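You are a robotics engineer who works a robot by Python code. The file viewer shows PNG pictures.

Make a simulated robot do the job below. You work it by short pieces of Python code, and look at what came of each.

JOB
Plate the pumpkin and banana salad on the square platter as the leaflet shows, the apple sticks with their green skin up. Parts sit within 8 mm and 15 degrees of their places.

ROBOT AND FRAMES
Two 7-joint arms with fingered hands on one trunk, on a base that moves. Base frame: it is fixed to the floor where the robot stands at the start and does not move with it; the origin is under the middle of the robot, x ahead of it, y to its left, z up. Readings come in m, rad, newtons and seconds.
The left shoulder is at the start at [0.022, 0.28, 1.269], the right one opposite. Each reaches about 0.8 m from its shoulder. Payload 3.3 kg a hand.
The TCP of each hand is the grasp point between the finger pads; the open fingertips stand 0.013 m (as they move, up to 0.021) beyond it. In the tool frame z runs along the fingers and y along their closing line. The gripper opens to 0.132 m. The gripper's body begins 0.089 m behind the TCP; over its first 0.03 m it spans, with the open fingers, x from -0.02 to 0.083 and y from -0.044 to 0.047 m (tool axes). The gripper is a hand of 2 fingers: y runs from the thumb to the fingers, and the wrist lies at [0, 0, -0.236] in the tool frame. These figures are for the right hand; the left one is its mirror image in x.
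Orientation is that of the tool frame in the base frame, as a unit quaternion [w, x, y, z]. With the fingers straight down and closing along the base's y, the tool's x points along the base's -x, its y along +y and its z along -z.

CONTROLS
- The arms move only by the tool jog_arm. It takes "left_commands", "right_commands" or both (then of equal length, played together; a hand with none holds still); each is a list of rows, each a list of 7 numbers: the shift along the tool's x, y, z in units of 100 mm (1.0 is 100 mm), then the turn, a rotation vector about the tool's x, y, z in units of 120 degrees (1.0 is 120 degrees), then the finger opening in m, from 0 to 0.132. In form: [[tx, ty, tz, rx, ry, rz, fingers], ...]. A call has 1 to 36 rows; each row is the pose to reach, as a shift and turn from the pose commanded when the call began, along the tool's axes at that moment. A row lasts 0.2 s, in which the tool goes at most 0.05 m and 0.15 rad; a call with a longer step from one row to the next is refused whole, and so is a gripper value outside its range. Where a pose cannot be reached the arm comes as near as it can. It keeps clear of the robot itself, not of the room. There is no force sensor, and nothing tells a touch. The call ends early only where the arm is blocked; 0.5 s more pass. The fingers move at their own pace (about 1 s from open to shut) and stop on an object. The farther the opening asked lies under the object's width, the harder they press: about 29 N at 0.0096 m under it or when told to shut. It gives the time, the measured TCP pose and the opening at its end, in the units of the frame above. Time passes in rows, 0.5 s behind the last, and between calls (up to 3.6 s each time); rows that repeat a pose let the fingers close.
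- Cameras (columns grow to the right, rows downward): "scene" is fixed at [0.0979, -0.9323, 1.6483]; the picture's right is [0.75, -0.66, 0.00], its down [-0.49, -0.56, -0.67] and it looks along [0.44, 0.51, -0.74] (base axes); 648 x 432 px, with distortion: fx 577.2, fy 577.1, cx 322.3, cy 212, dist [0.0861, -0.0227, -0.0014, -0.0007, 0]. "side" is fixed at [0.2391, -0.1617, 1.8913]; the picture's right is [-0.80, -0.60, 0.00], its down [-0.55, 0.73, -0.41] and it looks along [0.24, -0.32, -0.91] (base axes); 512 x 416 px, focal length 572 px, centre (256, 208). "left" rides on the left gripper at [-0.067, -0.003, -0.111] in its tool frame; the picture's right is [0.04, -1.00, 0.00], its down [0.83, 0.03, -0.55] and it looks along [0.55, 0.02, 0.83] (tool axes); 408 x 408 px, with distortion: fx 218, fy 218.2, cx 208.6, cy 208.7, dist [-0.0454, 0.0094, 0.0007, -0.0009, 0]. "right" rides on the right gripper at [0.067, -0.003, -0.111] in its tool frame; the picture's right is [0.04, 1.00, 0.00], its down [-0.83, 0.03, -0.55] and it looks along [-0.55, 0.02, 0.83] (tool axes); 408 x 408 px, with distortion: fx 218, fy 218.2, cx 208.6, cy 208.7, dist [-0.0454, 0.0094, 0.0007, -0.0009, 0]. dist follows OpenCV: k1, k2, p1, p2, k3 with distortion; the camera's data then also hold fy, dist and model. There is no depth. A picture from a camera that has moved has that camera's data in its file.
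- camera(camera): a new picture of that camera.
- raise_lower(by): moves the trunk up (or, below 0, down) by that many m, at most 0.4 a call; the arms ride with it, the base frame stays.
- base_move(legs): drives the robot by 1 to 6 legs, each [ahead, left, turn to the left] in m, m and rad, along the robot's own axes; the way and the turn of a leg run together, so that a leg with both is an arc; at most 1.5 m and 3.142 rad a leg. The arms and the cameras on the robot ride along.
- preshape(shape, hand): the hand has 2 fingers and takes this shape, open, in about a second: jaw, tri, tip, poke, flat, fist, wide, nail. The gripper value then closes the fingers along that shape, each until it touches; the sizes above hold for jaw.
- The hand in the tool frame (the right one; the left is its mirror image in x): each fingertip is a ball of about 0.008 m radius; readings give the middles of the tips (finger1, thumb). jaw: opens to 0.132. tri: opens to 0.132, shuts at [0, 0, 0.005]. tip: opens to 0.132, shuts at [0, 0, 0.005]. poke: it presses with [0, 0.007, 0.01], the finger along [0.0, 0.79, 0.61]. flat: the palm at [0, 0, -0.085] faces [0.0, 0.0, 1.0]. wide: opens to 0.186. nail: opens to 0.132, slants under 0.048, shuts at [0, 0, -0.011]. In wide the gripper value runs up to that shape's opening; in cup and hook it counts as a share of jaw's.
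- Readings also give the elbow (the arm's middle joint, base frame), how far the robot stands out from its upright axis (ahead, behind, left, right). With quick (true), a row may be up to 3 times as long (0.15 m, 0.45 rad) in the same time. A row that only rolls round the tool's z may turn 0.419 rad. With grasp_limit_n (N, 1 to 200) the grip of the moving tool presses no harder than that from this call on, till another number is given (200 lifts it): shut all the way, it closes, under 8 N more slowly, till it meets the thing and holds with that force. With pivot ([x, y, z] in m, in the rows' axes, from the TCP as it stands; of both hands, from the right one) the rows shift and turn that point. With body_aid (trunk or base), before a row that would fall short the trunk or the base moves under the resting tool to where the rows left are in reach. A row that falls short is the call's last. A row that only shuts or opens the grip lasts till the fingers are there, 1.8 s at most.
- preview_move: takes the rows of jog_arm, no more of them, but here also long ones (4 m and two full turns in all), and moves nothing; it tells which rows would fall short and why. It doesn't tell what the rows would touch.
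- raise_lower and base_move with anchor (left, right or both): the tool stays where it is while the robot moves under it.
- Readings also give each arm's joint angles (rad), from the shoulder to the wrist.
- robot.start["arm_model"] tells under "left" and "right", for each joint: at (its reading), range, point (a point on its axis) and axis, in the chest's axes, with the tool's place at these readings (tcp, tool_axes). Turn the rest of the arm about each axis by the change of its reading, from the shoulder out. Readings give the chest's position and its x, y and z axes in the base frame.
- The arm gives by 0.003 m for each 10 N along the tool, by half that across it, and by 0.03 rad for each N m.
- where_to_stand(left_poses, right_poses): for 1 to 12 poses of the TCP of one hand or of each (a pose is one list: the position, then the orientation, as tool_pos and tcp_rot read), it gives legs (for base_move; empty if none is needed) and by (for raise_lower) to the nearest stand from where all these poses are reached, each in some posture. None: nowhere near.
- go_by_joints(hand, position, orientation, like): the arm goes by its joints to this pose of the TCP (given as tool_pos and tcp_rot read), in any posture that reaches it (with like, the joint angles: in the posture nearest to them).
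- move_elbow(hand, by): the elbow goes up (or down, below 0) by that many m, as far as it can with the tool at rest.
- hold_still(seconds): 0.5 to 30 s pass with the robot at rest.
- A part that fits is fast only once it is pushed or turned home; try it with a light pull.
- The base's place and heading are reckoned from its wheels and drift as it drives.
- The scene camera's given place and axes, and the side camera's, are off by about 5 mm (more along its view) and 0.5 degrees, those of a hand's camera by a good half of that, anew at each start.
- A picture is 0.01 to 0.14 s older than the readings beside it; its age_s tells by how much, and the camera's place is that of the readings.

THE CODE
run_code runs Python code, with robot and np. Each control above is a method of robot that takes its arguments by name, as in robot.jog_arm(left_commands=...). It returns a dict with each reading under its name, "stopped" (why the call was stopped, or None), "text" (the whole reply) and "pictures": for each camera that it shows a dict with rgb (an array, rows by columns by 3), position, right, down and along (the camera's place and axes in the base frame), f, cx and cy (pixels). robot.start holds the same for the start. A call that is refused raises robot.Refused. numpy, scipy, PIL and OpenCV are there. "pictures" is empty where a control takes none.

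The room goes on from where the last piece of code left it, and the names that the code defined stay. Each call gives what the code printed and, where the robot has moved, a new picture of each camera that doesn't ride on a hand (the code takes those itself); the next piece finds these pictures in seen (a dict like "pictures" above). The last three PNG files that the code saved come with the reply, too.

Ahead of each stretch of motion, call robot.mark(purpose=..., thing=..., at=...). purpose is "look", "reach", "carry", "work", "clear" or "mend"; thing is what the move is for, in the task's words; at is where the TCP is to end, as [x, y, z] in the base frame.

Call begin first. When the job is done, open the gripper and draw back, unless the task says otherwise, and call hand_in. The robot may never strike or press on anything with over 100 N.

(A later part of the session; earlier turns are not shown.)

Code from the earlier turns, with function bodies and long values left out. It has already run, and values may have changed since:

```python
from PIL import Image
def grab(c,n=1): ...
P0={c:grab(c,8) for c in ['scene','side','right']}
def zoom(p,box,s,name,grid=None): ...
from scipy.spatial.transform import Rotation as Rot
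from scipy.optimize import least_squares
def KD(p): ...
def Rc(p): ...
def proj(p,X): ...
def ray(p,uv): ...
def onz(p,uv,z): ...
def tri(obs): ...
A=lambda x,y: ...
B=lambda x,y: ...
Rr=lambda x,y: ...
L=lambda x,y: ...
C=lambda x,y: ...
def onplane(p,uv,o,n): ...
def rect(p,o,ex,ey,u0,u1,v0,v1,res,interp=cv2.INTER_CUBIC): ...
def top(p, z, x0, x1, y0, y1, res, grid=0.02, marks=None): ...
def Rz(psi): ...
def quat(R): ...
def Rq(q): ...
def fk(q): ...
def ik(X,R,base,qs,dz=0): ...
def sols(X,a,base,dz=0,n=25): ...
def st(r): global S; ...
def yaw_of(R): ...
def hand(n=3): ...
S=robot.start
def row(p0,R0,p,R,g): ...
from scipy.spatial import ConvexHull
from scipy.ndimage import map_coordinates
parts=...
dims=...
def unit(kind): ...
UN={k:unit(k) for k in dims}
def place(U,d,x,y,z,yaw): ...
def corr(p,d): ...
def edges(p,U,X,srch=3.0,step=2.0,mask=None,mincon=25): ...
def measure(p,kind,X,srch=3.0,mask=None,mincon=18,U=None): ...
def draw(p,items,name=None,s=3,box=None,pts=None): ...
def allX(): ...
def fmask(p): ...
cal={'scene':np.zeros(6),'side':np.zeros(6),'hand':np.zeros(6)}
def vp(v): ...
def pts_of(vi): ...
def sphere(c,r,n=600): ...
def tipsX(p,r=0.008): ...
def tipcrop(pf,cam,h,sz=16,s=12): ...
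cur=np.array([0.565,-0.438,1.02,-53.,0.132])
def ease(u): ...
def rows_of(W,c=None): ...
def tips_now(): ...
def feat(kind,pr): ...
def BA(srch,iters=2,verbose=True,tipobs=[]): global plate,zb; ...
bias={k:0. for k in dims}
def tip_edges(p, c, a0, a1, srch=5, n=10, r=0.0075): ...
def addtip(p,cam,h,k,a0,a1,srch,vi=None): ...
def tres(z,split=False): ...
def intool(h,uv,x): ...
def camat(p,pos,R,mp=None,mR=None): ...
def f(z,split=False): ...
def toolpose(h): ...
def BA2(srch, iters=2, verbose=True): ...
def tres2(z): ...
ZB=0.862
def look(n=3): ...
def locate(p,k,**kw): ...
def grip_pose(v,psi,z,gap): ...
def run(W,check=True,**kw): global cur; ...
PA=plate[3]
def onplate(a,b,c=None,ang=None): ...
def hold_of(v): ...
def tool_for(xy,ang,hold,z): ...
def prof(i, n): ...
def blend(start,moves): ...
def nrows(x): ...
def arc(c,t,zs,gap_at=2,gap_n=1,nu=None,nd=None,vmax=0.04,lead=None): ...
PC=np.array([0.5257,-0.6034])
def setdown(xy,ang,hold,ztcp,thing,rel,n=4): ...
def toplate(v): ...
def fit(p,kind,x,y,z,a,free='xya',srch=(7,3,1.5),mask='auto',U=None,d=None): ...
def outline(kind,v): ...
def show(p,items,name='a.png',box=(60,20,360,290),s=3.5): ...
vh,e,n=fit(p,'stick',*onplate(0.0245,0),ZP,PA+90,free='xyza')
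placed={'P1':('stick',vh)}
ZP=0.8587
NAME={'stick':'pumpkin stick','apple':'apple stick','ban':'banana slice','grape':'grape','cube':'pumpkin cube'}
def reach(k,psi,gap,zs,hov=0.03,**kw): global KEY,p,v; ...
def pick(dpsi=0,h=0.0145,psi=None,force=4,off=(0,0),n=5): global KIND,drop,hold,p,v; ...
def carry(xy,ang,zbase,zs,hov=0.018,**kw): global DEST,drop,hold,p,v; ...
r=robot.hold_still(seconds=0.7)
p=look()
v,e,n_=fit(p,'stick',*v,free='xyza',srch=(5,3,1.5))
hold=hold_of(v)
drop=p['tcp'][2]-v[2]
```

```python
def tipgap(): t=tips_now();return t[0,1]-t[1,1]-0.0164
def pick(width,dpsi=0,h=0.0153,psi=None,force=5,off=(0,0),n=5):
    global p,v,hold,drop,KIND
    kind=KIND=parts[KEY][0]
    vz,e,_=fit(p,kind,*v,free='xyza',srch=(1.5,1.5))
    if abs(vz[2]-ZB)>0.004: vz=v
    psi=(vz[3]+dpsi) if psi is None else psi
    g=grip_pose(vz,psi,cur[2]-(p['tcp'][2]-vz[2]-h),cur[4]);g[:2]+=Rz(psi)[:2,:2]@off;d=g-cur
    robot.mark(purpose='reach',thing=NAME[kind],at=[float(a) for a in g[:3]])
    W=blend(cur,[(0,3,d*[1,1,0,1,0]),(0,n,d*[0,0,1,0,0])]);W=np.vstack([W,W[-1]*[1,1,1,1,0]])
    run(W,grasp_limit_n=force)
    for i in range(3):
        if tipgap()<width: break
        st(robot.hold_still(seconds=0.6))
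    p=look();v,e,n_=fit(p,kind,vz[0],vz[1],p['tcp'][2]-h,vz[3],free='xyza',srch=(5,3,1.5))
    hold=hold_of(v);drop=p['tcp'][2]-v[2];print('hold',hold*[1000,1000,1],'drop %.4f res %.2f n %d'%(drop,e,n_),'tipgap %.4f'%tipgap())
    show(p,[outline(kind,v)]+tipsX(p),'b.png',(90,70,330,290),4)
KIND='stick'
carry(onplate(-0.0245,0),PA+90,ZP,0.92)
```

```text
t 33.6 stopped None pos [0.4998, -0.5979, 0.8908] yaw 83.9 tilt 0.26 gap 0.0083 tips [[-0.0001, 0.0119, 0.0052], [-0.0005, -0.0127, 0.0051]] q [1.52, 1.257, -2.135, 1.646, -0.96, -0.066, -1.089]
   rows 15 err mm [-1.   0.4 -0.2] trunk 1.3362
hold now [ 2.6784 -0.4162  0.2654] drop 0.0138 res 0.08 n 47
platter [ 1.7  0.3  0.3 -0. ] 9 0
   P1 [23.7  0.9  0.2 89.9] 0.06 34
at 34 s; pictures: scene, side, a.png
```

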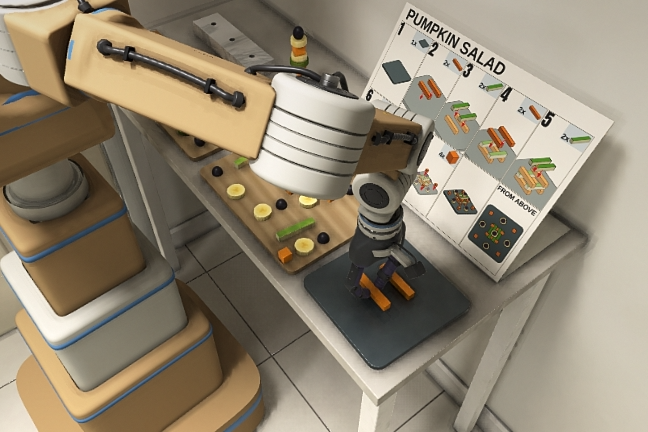

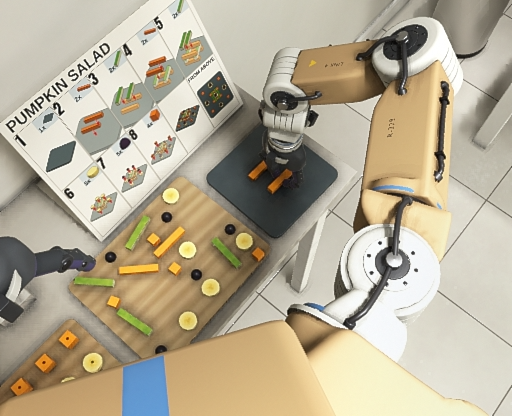

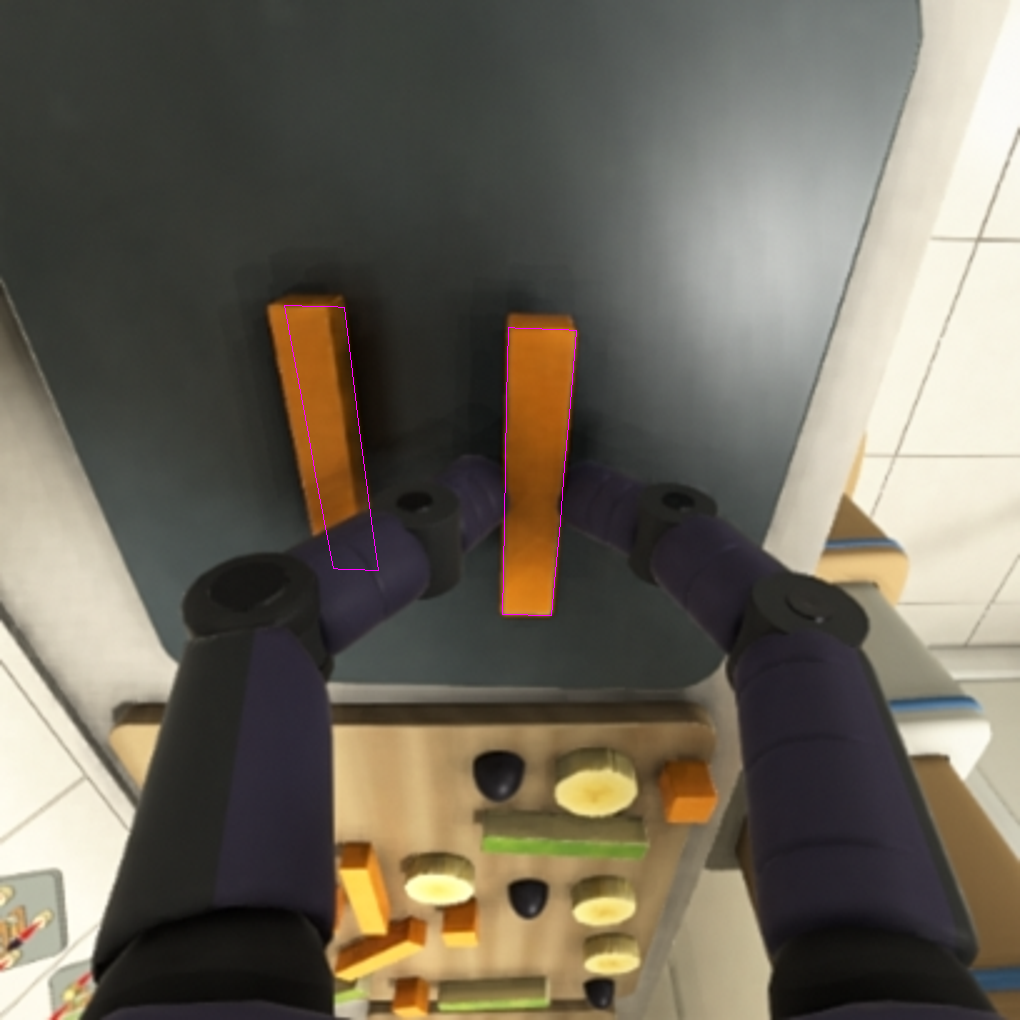

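```python
def edge_pts(p,kind,v,d=None):
    # visible model edges: points and tangents
    d=np.array(dims[kind] if d is None else d);P_=[];T_=[];Wt=[]
    if kind in('stick','apple','cube'):
        cs=np.array([[.5,.5],[-.5,.5],[-.5,-.5],[.5,-.5]])
        for i in range(4):
            a,b=cs[i],cs[(i+1)%4];t=np.linspace(.12,.88,12)[:,None];q=a*(1-t)+b*t
            X=place(np.c_[q,np.ones(12)],d,*v);tt=X[1]-X[0];P_.append(X);T_.append(np.tile(tt,(12,1)));Wt.append(np.ones(12))
            if np.cross(tt,[0,0,1])@(p['position']-X[5])>0: P_.append(place(np.c_[q,np.zeros(12)],d,*v));T_.append(np.tile(tt,(12,1)));Wt.append(np.ones(12)*.7)
    elif kind=='ban':
        U=UN['ban'];X=place(U,d,*v);tt=np.roll(X,-1,0)-np.roll(X,1,0);P_.append(X);T_.append(tt);Wt.append(np.ones(48))
        k=(np.cross(tt,[0,0,1])*(p['position']-X)).sum(1)>0;P_.append(place(U*[1,1,0],d,*v)[k]);T_.append(tt[k]);Wt.append(np.ones(k.sum())*.7)
    else:
        X=place(UN[kind],d,*v);X=X[ConvexHull(proj(p,X)).vertices];P_.append(X);T_.append(np.roll(X,-1,0)-np.roll(X,1,0));Wt.append(np.ones(len(X)))
    return np.vstack(P_),np.vstack(T_),np.concatenate(Wt)
def coarse(p,kind,v,rad=0.006,mask=None):
    X,T,w=edge_pts(p,kind,v);m=proj(p,X);tn=proj(p,X+T*.01)-m;tn/=np.linalg.norm(tn,axis=1)[:,None]+1e-12;n=np.c_[tn[:,1],-tn[:,0]]
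    Jx=(proj(p,X+[.001,0,0])-m)/.001;Jy=(proj(p,X+[0,.001,0])-m)/.001
    g=np.arange(-rad,rad+1e-9,0.0004);DX,DY=np.meshgrid(g,g);G=m[None]+DX.reshape(-1,1,1)*Jx[None]+DY.reshape(-1,1,1)*Jy[None]
    smp=lambda Q:np.stack([map_coordinates(p['img'][...,c],[Q[...,1],Q[...,0]],order=1,mode='nearest') for c in range(3)],-1)
    sc=np.sqrt(np.linalg.norm(smp(G+n*.9)-smp(G-n*.9),axis=-1))*w
    if mask is not None: sc[:,map_coordinates(mask.astype(np.float32),[m[:,1],m[:,0]],order=1,cval=1)>0.1]=0
    i=sc.sum(1).argmax();v=np.array(v,float);v[0]+=DX.ravel()[i];v[1]+=DY.ravel()[i];return v
def find(p,kind,v,free='xya',rad=0.006):
    v=coarse(p,kind,v,rad,p.get('mask'));return fit(p,kind,*v,free=free,srch=(2,1.5,1.5))
def plate_off(p):
    # shift of the platter in this view against its known place
    t=np.linspace(-.078,.078,40);Ls=[];Ns=[]
    for nx,ny in((1,0),(0,1),(-1,0),(0,-1)):
        Ls.append(np.c_[nx*.1-ny*t,ny*.1+nx*t]);Ns.append(np.tile([nx,ny],(40,1)))
    Ls=np.vstack(Ls);Ns=np.vstack(Ns);R2=Rot.from_euler('z',PA,degrees=True).as_matrix()[:2,:2]
    X=np.c_[PC+Ls@R2.T,np.full(160,ZP)];N=np.c_[Ns@R2.T,np.zeros(160)]
    vis=(N*(p['position']-X)).sum(1)>0;X[vis,2]-=0.006
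    cz=(X-p['position'])@Rc(p).T;k=(cz[:,2]>0.02)&(np.hypot(cz[:,0],cz[:,1])<1.5*cz[:,2]);X=X[k];N=N[k];side=(np.arange(160)//40)[k]
    z=np.zeros(3)
    for s_ in(6,3,2):
        m=proj(p,X+z);tn=proj(p,X+z+np.cross([0,0,1],N)*.001)-m;tn/=np.linalg.norm(tn,axis=1)[:,None];n=np.c_[tn[:,1],-tn[:,0]]
        n*=np.sign(((proj(p,X+z+N*.001)-m)*n).sum(1))[:,None]
        off=np.arange(-s_-1,s_+1.01,.25);G=m[:,None]+n[:,None]*off[None,:,None];hh,ww=p['img'].shape[:2]
        ok=(G[...,0].min(1)>1)&(G[...,0].max(1)<ww-2)&(G[...,1].min(1)>1)&(G[...,1].max(1)<hh-2)
        if p.get('mask') is not None: ok&=map_coordinates(p['mask'].astype(np.float32),[G[...,1],G[...,0]],order=1).max(1)<.1
        f=map_coordinates(p['img'][...,0],[G[...,1],G[...,0]],order=1);g=f[:,6:]-f[:,:-6];i=g.argmax(1);ok&=(g.max(1)>25)&(i>0)&(i<g.shape[1]-1)
        if ok.sum()<6: return np.full(3,np.nan),0,[]
        mm=(m+n*off[3:-3][i][:,None])[ok]
        s=least_squares(lambda w:np.r_[((proj(p,X[ok]+w)-mm)*n[ok]).sum(1),w/[.004,.004,.001]],z,x_scale=1e-3,loss='soft_l1',f_scale=.3);z=s.x
    return z,round(float(np.median(np.abs(s.fun))),2),np.bincount(side[ok],minlength=4)
def survey(p,extra=[]):
    global OFF
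    z,e,cnt=plate_off(p);h=p['raw'];rd=cur[:3]-h['est'][0];rd[2]=p['tcp'][2]-h['est'][0][2]
    print('platter off mm',(z*1000).round(1),e,cnt,'by readings',(rd*1000).round(1))
    OFF=rd.copy()
    if len(cnt):
        t=np.radians(PA);ea=np.array([np.cos(t),np.sin(t),0]);eb=np.array([-np.sin(t),np.cos(t),0])
        if cnt[0]+cnt[2]>8: OFF+=ea*((z-OFF)@ea)
        if cnt[1]+cnt[3]>8: OFF+=eb*((z-OFF)@eb)
        if cnt[0]>6 and cnt[2]>6 or cnt[1]>6 and cnt[3]>6: OFF[2]=z[2]
    it=list(extra)
    for k,(kind,w) in placed.items():
        X=outline(kind,w);cz=(X-p['position'])@Rc(p).T
        if (cz[:,2]<0.02).any() or (np.hypot(cz[:,0],cz[:,1])/cz[:,2]).max()>1.5: continue
        w2,e3,n3=find(p,kind,w+np.r_[OFF,0],rad=0.004)
        if n3>20: print('  ',k,toplate(w2-np.r_[OFF,0]),round(e3,2),n3);it.append(outline(kind,w2))
    draw(p,it,'a.png',2.5)
survey(p,[outline('stick',v)])
```

```text
platter off mm [1.7 0.2 0.3] 0.23 [19 10 24  0] by readings [ 1.4 -1.2  0.2]
   P1 [25.7  0.5  0.2 89.9] 0.09 68
at 34 s; pictures: a.png
```

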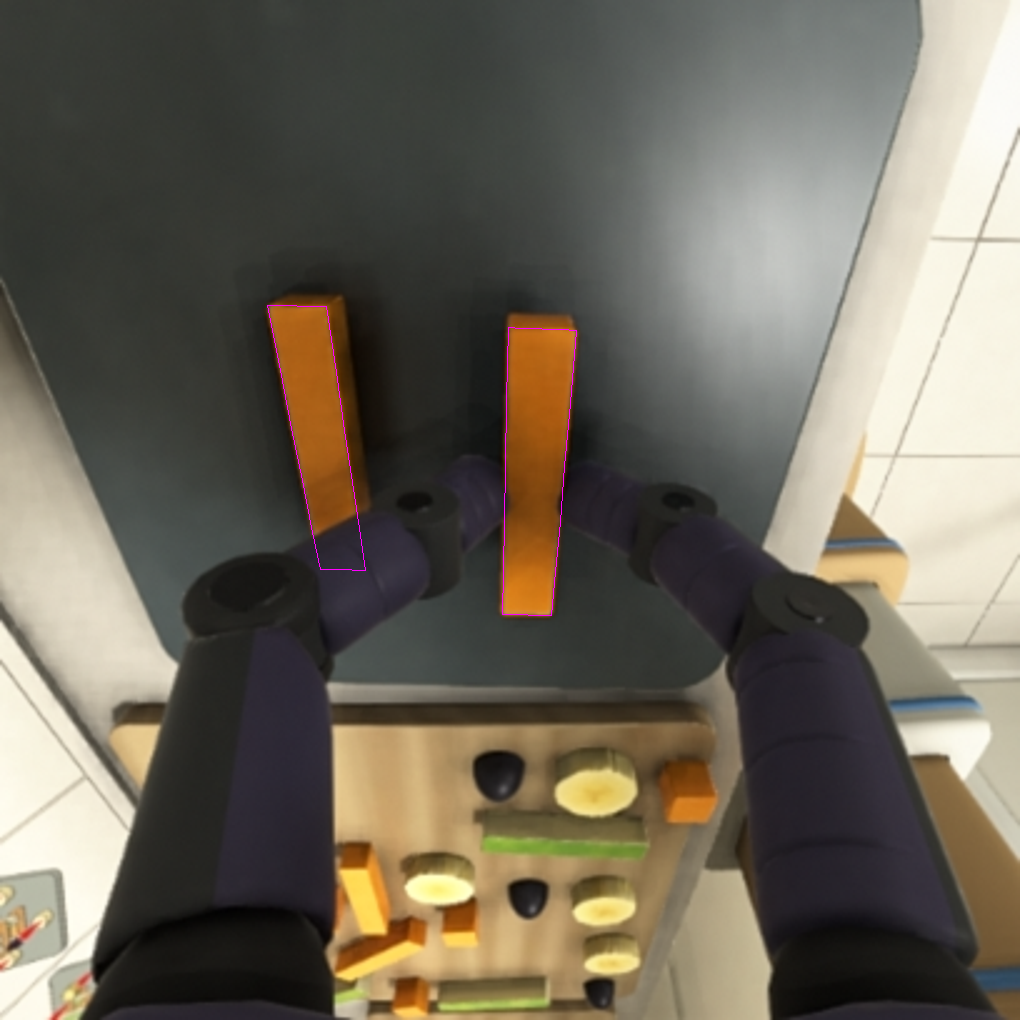

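```python
placed['P1']=('stick',np.r_[onplate(0.0257,0.0005),ZP,PA+89.9])
def put(rel,n=4,dz=0.0):
    global p,v
    xy,ang,zb_=DEST;hd=hold_of(v)
    if KIND in('ban','grape'): hd[2]=ang-cur[3]
    t=tool_for(xy+0.8*OFF[:2],ang,hd,cur[2]-(v[2]-zb_-OFF[2])+dz);d=t-cur;print('correction mm',(d[:3]*1000).round(1),round(d[3],1))
    assert np.abs(d[:2]).max()<0.008 and -0.03<d[2]<-0.005
    robot.mark(purpose='carry',thing=NAME[KIND],at=[float(a) for a in t[:3]])
    run(blend(cur,[(0,n-1,d*[1,1,0,1,0]),(0,n,d*[0,0,1,0,0])]))
    robot.mark(purpose='clear',thing=NAME[KIND],at=[float(a) for a in t[:3]])
    run([np.r_[cur[:4],rel]]);print('tipgap %.4f'%tipgap())
    p=look();parts.pop(KEY,None);placed[KEY]=(KIND,np.r_[xy,zb_,ang]);survey(p)
    w,e,n_=find(p,KIND,placed[KEY][1]+np.r_[OFF,0],rad=0.004)
    if n_>20: placed[KEY]=(KIND,w-np.r_[OFF,0])
    import shutil;shutil.copy('a.png','c.png')
def locate(p,k,**kw):
    kind,x,y,a=parts[k];v,e,n=find(p,kind,np.array([x,y,ZB,a]))
    print(k,'at',v,'moved mm',((v[:2]-[x,y])*1000).round(1),'deg %.1f'%(v[3]-a),'res %.2f n %d'%(e,n));return v
def carry(xy,ang,zbase,zs,hov=0.018,**kw):
    global p,v,DEST
    DEST=(np.array(xy),ang,zbase)
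    t=tool_for(xy,ang,hold,zbase+drop+hov)
    robot.mark(purpose='carry',thing=NAME[KIND],at=[float(t[0]),float(t[1]),float(zbase+drop)])
    run(arc(cur,t,max(zs,t[2]),**kw))
    p=look();v,e,n_=fit(p,KIND,*(cur[:2]+Rz(cur[3])[:2,:2]@hold[:2]),p['tcp'][2]-drop,cur[3]+hold[2],free='xyza',srch=(2,1.5,1.5))
    print('hold now',hold_of(v)*[1000,1000,1],'drop %.4f res %.2f n %d'%(p['tcp'][2]-v[2],e,n_))
    survey(p,[outline(KIND,v)])
put(0.026)
reach('A3',3.8,0.028,0.92,gap_at=3)
```

```text
correction mm [  1.8   0.2 -18.1] -0.0
t 34.6 stopped None pos [0.501, -0.5989, 0.8737] yaw 83.9 tilt 0.26 gap 0.0094 tips [[0.0002, 0.013, 0.0051], [0.0, -0.0132, 0.0037]] q [1.463, 1.227, -2.14, 1.588, -0.894, -0.049, -1.108]
   rows 4 err mm [-1.5 -0.8  0.8] trunk 1.3361
t 35.9 stopped None pos [0.502, -0.5982, 0.873] yaw 83.9 tilt 0.26 gap 0.0315 tips [[0.0004, 0.021, 0.0039], [0.0014, -0.0229, 0.0036]] q [1.459, 1.227, -2.14, 1.587, -0.888, -0.049, -1.11]
   rows 1 err mm [-0.5 -0.1  0.1] trunk 1.3356
tipgap 0.0269
platter off mm [ 0.4  0.  -0.7] 0.11 [12  7 22  0] by readings [ 0.4 -0.3 -0. ]
   P1 [26.   1.4  0.  89.8] 0.16 52
   P4 [-24.2   1.2   0.   89.8] 0.22 87
t 39.7 stopped None pos [0.5461, -0.2122, 0.9074] yaw 4.0 tilt 0.23 gap 0.0275 tips [[0.0006, 0.0224, 0.0058], [-0.0003, -0.0236, 0.0054]] q [1.433, 0.187, -1.913, 1.641, -1.213, -0.164, 1.379]
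   rows 17 err mm [ 0.3 -0.6  0.4] trunk 1.3382
[[ 0.0004  0.0217  0.005 ]
 [ 0.0004 -0.0234  0.005 ]]
A3 at [ 0.5458 -0.2122  0.862   3.6626] moved mm [-0.1  0.2] deg -0.1 res 0.12 n 104
   with z free [ 0.5461 -0.2121  0.8609  3.709 ] 0.06
at 40 s; pictures: scene, side, c.png, a.png
```

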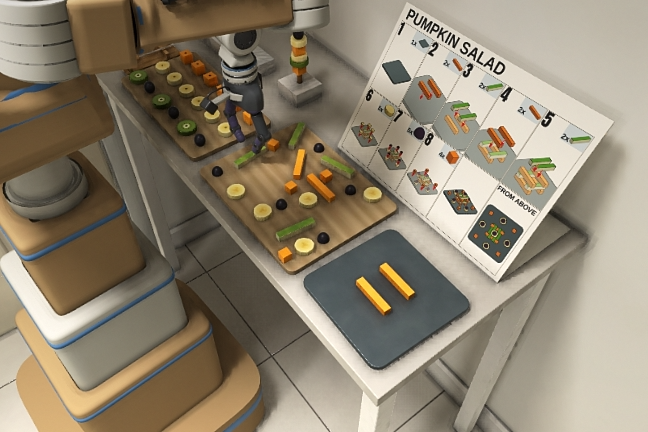

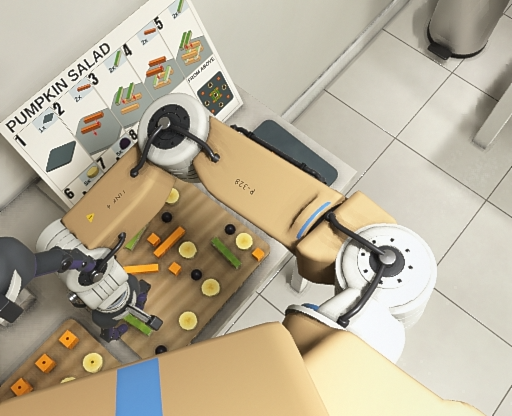

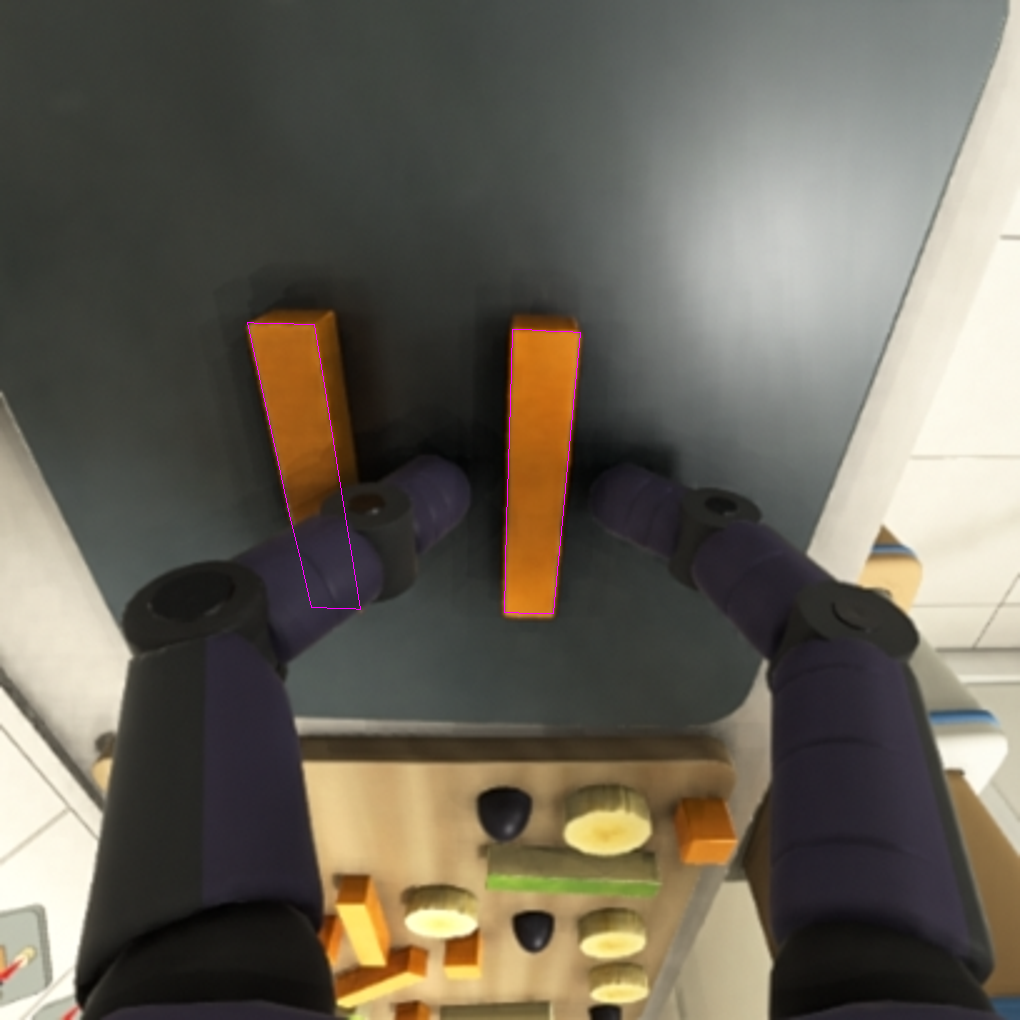

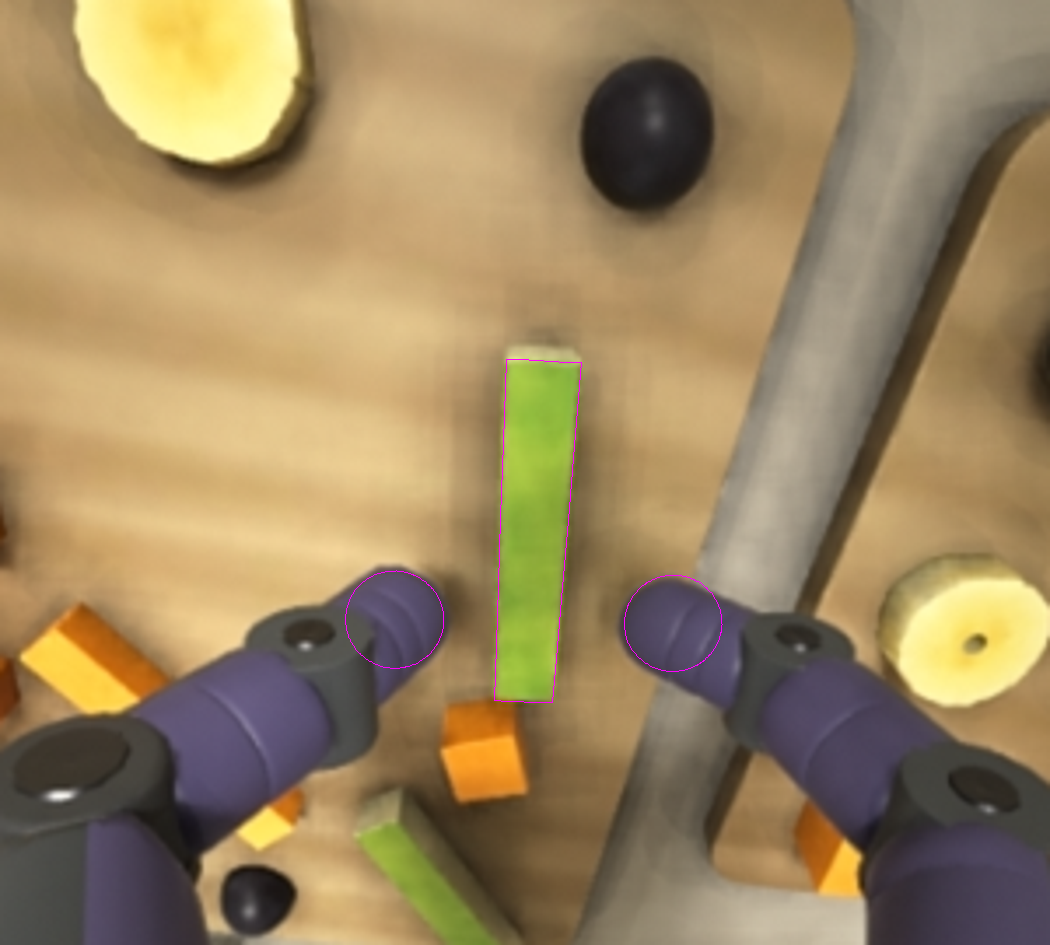

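```python
TH=0.0128
pick(0.0128)
assert 0.005<tipgap()<0.014 and abs(hold[0])<0.005
carry(onplate(0.0005,-0.0240),PA,ZP+TH,0.922)
```

```text
t 41.7 stopped None pos [0.5461, -0.2125, 0.8767] yaw 3.6 tilt 0.26 gap 0.0118 tips [[0.0006, 0.0139, 0.0052], [-0.0002, -0.0156, 0.0042]] q [1.363, 0.168, -1.946, 1.552, -1.157, -0.199, 1.319]
   rows 6 err mm [ 0.1 -1.1  0.5] trunk 1.3383
hold [-0.4661 -0.9133  0.2017] drop 0.0145 res 0.07 n 52 tipgap 0.0117
t 45.6 stopped None pos [0.5236, -0.6269, 0.9034] yaw -6.0 tilt 0.41 gap 0.0106 tips [[0.0001, 0.0113, 0.0053], [0.0011, -0.0138, 0.0037]] q [1.545, 1.222, -2.114, 1.477, -1.004, 0.033, 0.374]
   rows 17 err mm [ 0.2 -0.5 -0.6] trunk 1.3363
hold now [-0.8425 -0.2575  0.0726] drop 0.0143 res 0.09 n 47
platter off mm [ 0.  -0.5 -1. ] 0.0 [13 20  0 26] by readings [-0.3  0.   0.1]
   P4 [-24.5   0.6   0.   89.7] 0.22 104
at 46 s; pictures: scene, side, b.png, a.png
```

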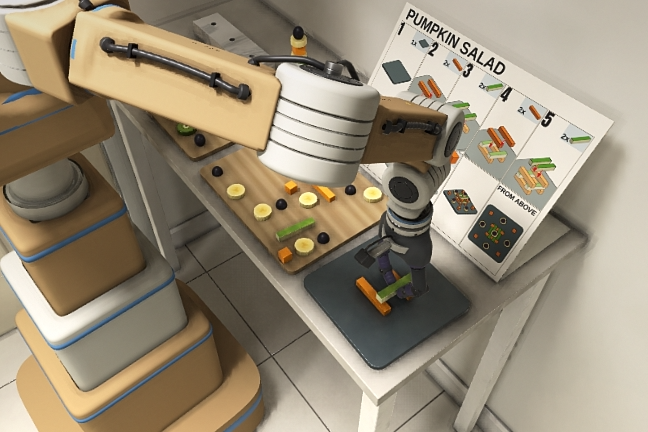

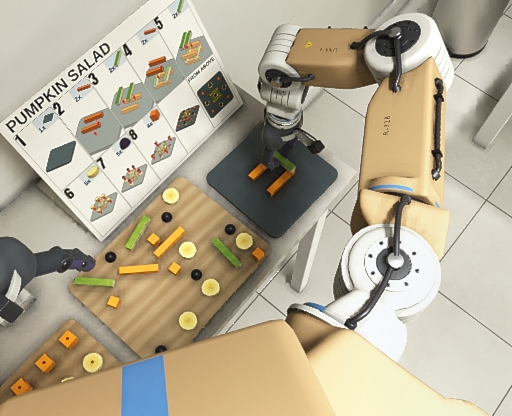

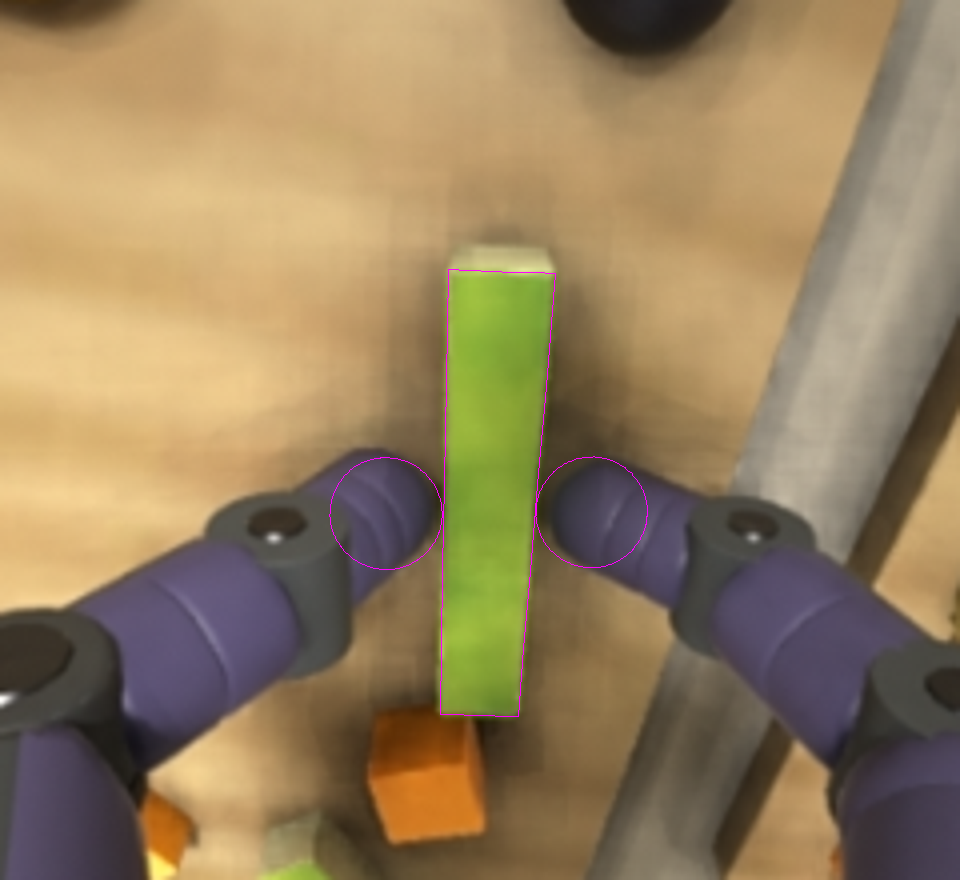

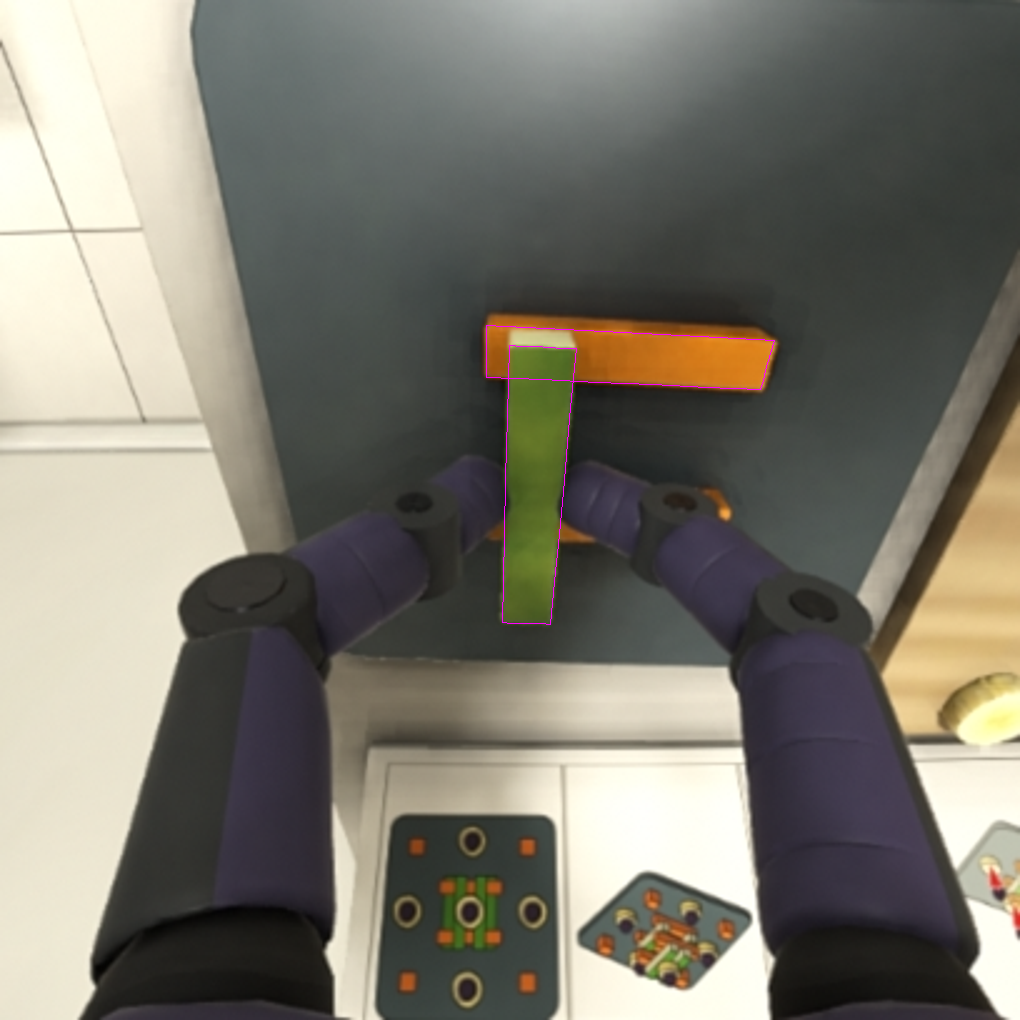

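```python
cs,cd=corr(P0['scene'],cal['scene']),corr(P0['side'],cal['side'])
BL=tri([(cs,L(30,590)),(cd,C(507,1210))]);BR=tri([(cs,L(672,1130)),(cd,C(1217,516))]);m1=tri([(cs,L(288,83)),(cd,C(68,683))]);m2=tri([(cs,L(870,437)),(cd,C(765,103))]);print(BL,BR,m1,m2)
Lo=BL[0];Lx=BR[0]-Lo;Lx/=np.linalg.norm(Lx);Ln=np.cross(Lx,(m1[0]+m2[0])/2-Lo);Ln/=np.linalg.norm(Ln);Ly=np.cross(Ln,Lx)
pl=look(10)
a=rect(pl,Lo,Lx,Ly,0.32,0.42,0.015,0.11,.0001);Image.fromarray(a).save('a.png')
b=rect(pl,Lo,Lx,Ly,0.24,0.34,0.025,0.11,.0001);Image.fromarray(b).save('b.png')
```

```text
(array([ 0.706 , -0.2908,  0.8534]), [array([ 0.3, -0.2]), array([0.2, 0.3])]) (array([ 0.6803, -0.7094,  0.8554]), [array([ 0., -0.]), array([0., 0.])]) (array([ 0.8375, -0.309 ,  1.0901]), [array([ 0.5, -0.4]), array([0.3, 0.6])]) (array([ 0.8168, -0.6278,  1.0897]), [array([ 0.1, -0.1]), array([0. , 0.1])])
at 46 s; pictures: a.png, b.png
```

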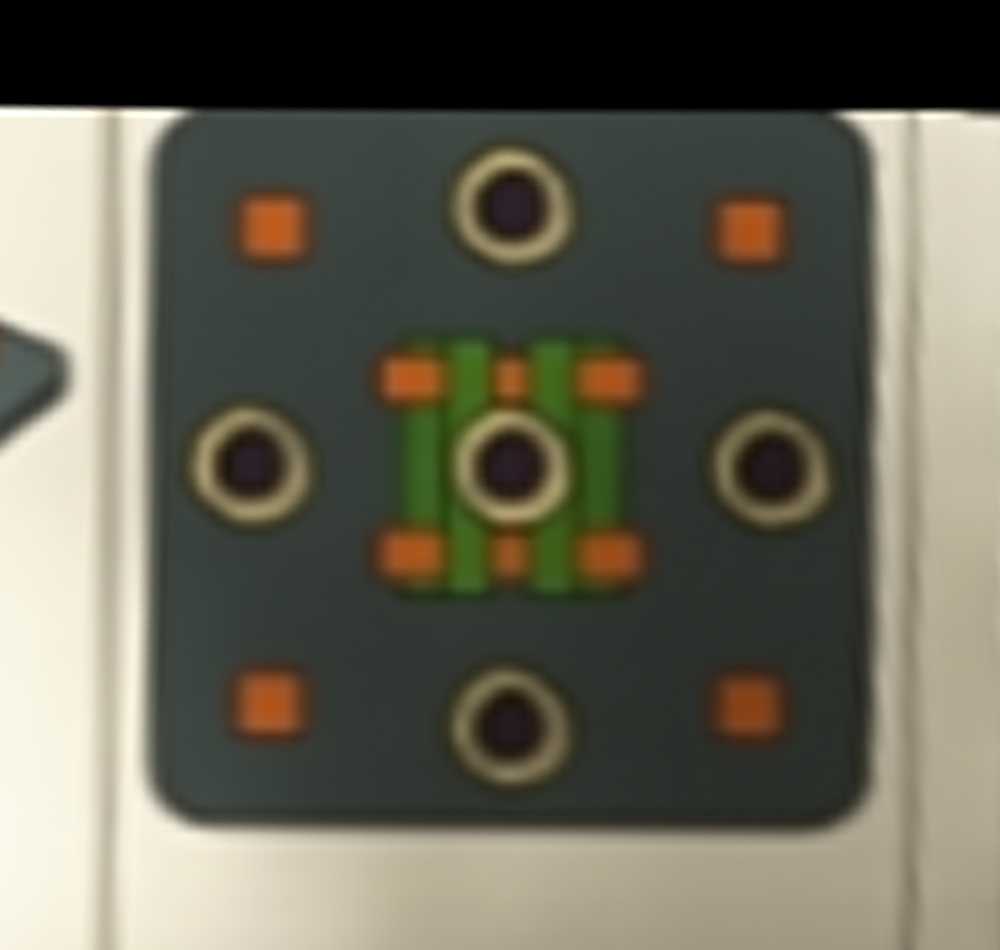

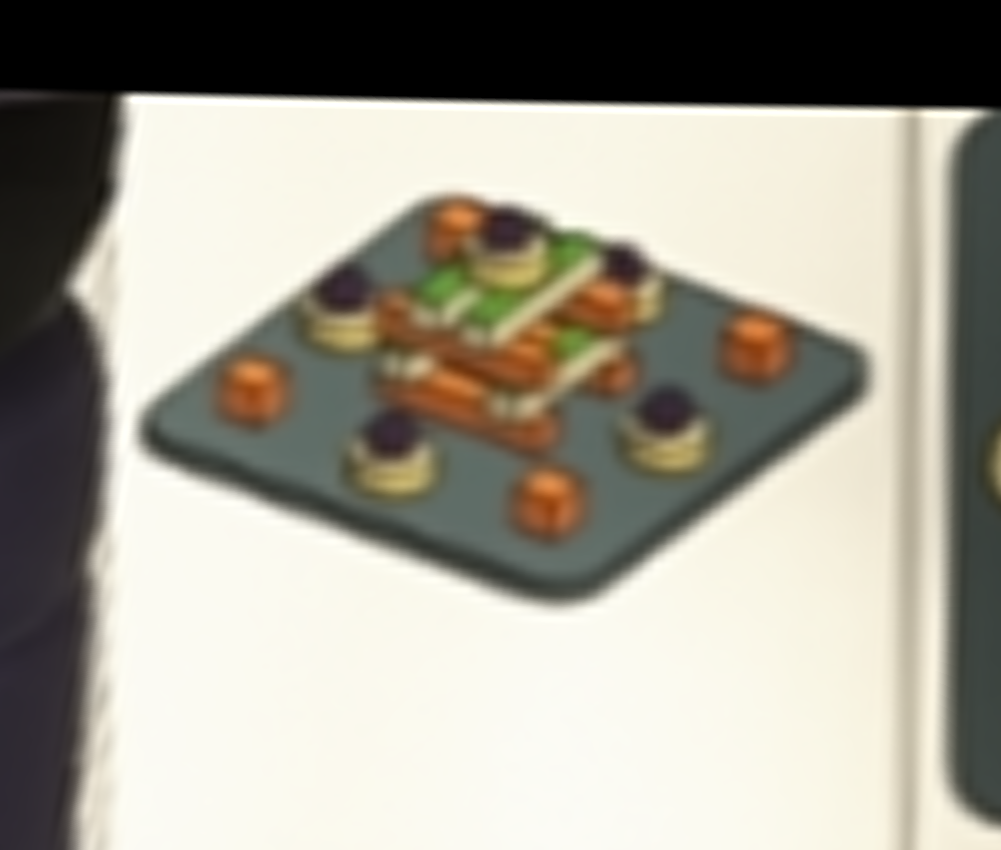

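```python
def pick(width,dpsi=0,h=0.0153,psi=None,force=5,off=(0,0),n=5):
    global p,v,hold,drop,KIND
    kind=KIND=parts[KEY][0]
    vz,e,_=fit(p,kind,*v,free='xyza',srch=(1.5,1.5))
    if abs(vz[2]-ZB)>0.004: vz=v
    psi=(vz[3]+dpsi) if psi is None else psi
    g=grip_pose(vz,psi,cur[2]-(p['tcp'][2]-vz[2]-h),cur[4]);g[:2]+=Rz(psi)[:2,:2]@off;d=g-cur
    robot.mark(purpose='reach',thing=NAME[kind],at=[float(a) for a in g[:3]])
    W=blend(cur,[(0,3,d*[1,1,0,1,0]),(0,n,d*[0,0,1,0,0])]);W=np.vstack([W]+[W[-1]*[1,1,1,1,0]]*3)
    run(W,grasp_limit_n=force)
    for i in range(2):
        if tipgap()<width-0.0012: break
        st(robot.hold_still(seconds=0.5))
    p=look();v,e,n_=fit(p,kind,vz[0],vz[1],p['tcp'][2]-h,vz[3],free='xyz',srch=(0.75,)) if False else find(p,kind,np.array([vz[0],vz[1],p['tcp'][2]-h,vz[3]]),free='xyza',rad=0.004)
    hold=hold_of(v);drop=p['tcp'][2]-v[2];print('hold',hold*[1000,1000,1],'drop %.4f res %.2f n %d'%(drop,e,n_),'tipgap %.4f'%tipgap())
    show(p,[outline(kind,v)]+tipsX(p),'b.png',(90,70,330,290),4)
OFF[2]=-0.0005
put(0.026)
reach('A1',33.0,0.028,0.93,gap_at=3)
```

```text
correction mm [ -0.4  -1.  -18.5] 0.1
t 46.7 stopped None pos [0.5223, -0.6277, 0.886] yaw -6.0 tilt 0.32 gap 0.0106 tips [[0.0001, 0.0113, 0.0053], [0.0011, -0.0138, 0.0037]] q [1.484, 1.194, -2.117, 1.431, -0.942, 0.042, 0.365]
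   rows 4 err mm [-0.7 -0.3  0.6] trunk 1.3363
t 47.7 stopped None pos [0.5222, -0.6278, 0.8856] yaw -6.0 tilt 0.41 gap 0.0267 tips [[-0.0002, 0.0218, 0.0049], [-0.0002, -0.0223, 0.0049]] q [1.482, 1.194, -2.117, 1.431, -0.941, 0.042, 0.367]
   rows 1 err mm [-0.8 -0.4  0.2] trunk 1.3363
tipgap 0.0258
platter off mm [ 0.3 -0.  -0.1] 0.01 [21 11  0 23] by readings [ 0.2 -0.  -0.2]
   P4 [-24.5   1.5   0.   89.7] 0.15 82
   A3 [  0.3 -24.3  12.8  -0. ] 0.2 89
t 52.1 stopped None pos [0.656, -0.2228, 0.9061] yaw 32.9 tilt 0.26 gap 0.0285 tips [[0.0002, 0.0225, 0.005], [0.0001, -0.0221, 0.005]] q [1.466, 0.037, -2.009, 1.018, -1.127, 0.131, 0.461]
   rows 18 err mm [ 1.3 -0.5 -0.9] trunk 1.3392
[[-0.0002  0.0217  0.005 ]
 [ 0.0004 -0.0232  0.005 ]]
A1 at [ 0.6547 -0.2238  0.862  32.9802] moved mm [-0.3 -0.9] deg -0.1 res 0.09 n 98
   with z free [ 0.6548 -0.2238  0.8618 32.9853] 0.07
at 52 s; pictures: scene, side, c.png, a.png
```

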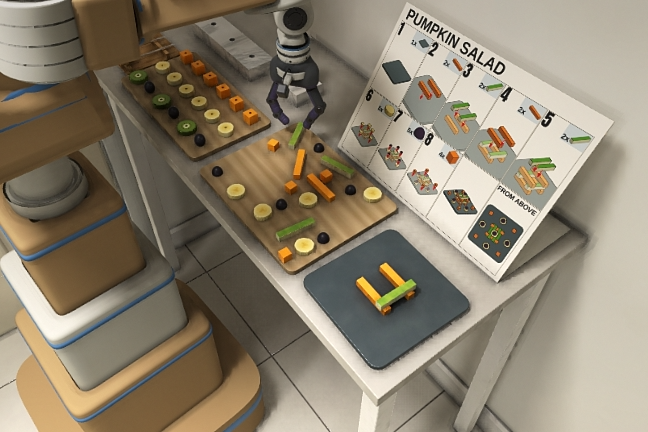

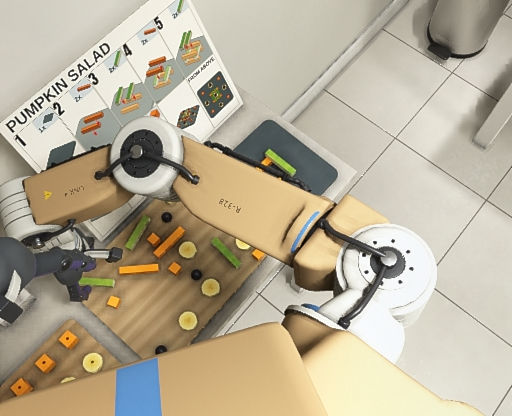

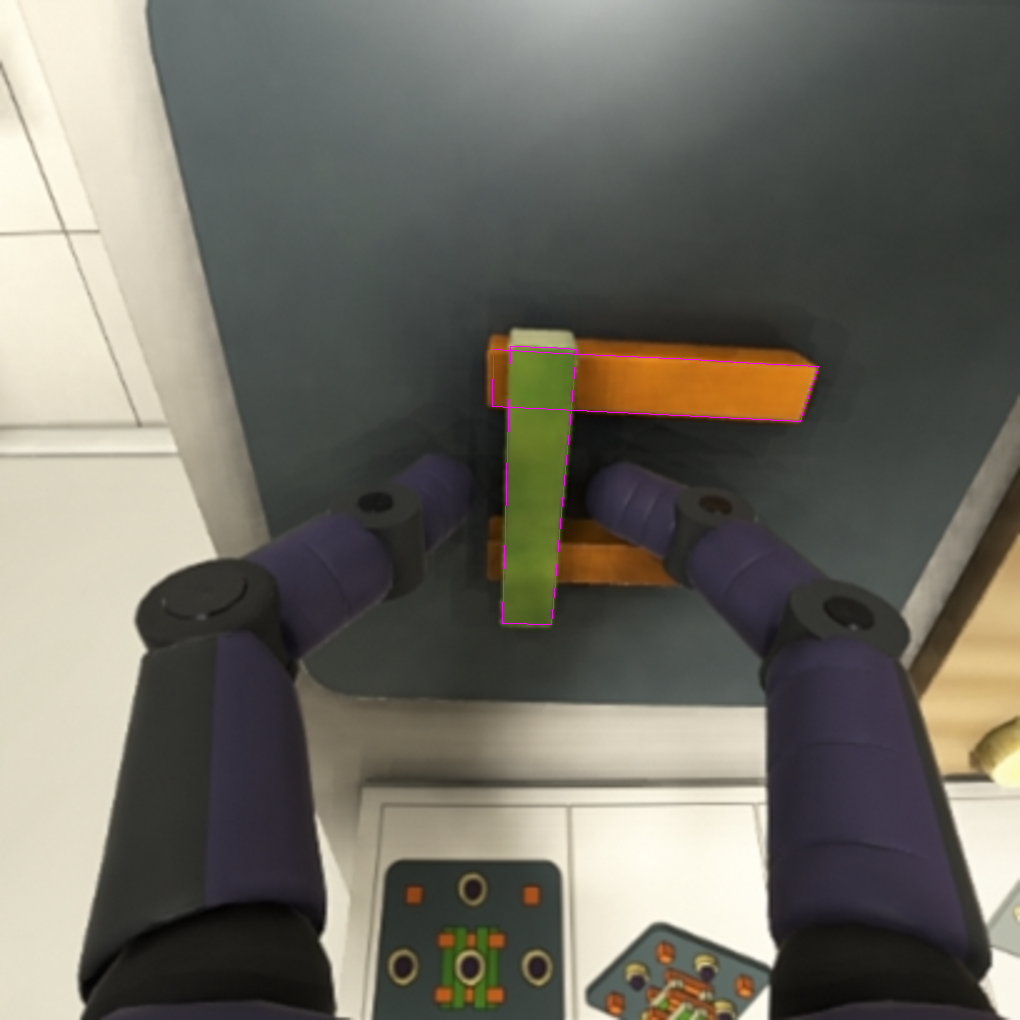

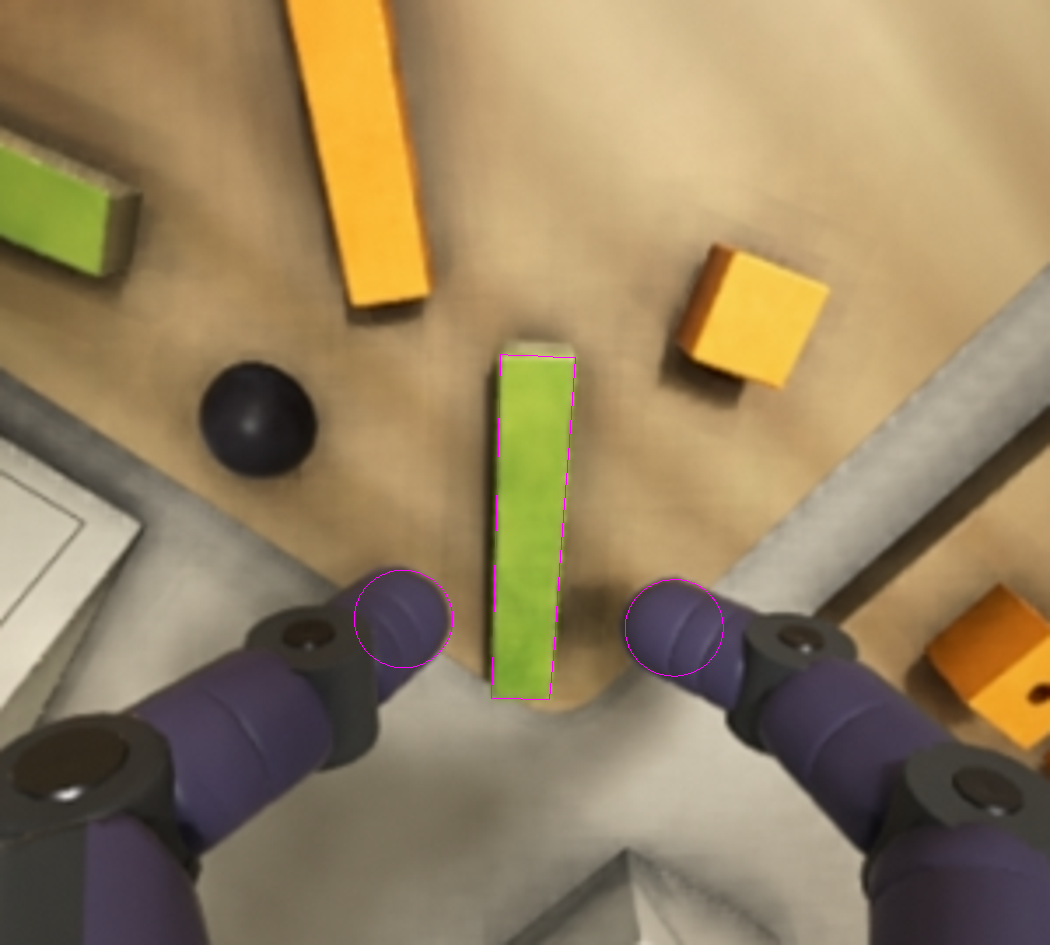

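```python
pick(0.0128)
assert 0.005<tipgap()<0.0125 and abs(hold[0])<0.005
carry(onplate(0.0005,0.0244),PA,ZP+TH,0.924)
```

```text
t 55.0 stopped None pos [0.6555, -0.2242, 0.8769] yaw 32.9 tilt 0.26 gap 0.0107 tips [[0.0003, 0.013, 0.0056], [-0.0002, -0.0119, 0.0045]] q [1.398, 0.007, -2.046, 0.923, -1.075, 0.131, 0.421]
   rows 8 err mm [ 1.1 -1.  -0.3] trunk 1.3392
hold [-0.8488  0.1446 -0.2716] drop 0.0151 res 0.06 n 45 tipgap 0.0088
t 58.7 stopped None pos [0.5259, -0.5802, 0.9054] yaw -5.4 tilt 0.16 gap 0.0106 tips [[0.0003, 0.013, 0.0056], [-0.0002, -0.0119, 0.0045]] q [1.499, 1.194, -2.023, 1.616, -1.051, -0.052, 0.511]
   rows 16 err mm [-1.9 -1.   0.8] trunk 1.3358
hold now [-1.0103  0.1903  0.0367] drop 0.0154 res 0.09 n 47
platter off mm [ 2.3 -0.7 -0.8] 0.02 [13 19  0 28] by readings [ 1.3  0.3 -0.3]
   P4 [-24.7  -0.    0.   90. ] 0.17 58
   A3 [ -0.  -24.6  12.8  -0.3] 0.11 64
at 59 s; pictures: scene, side, b.png, a.png
```

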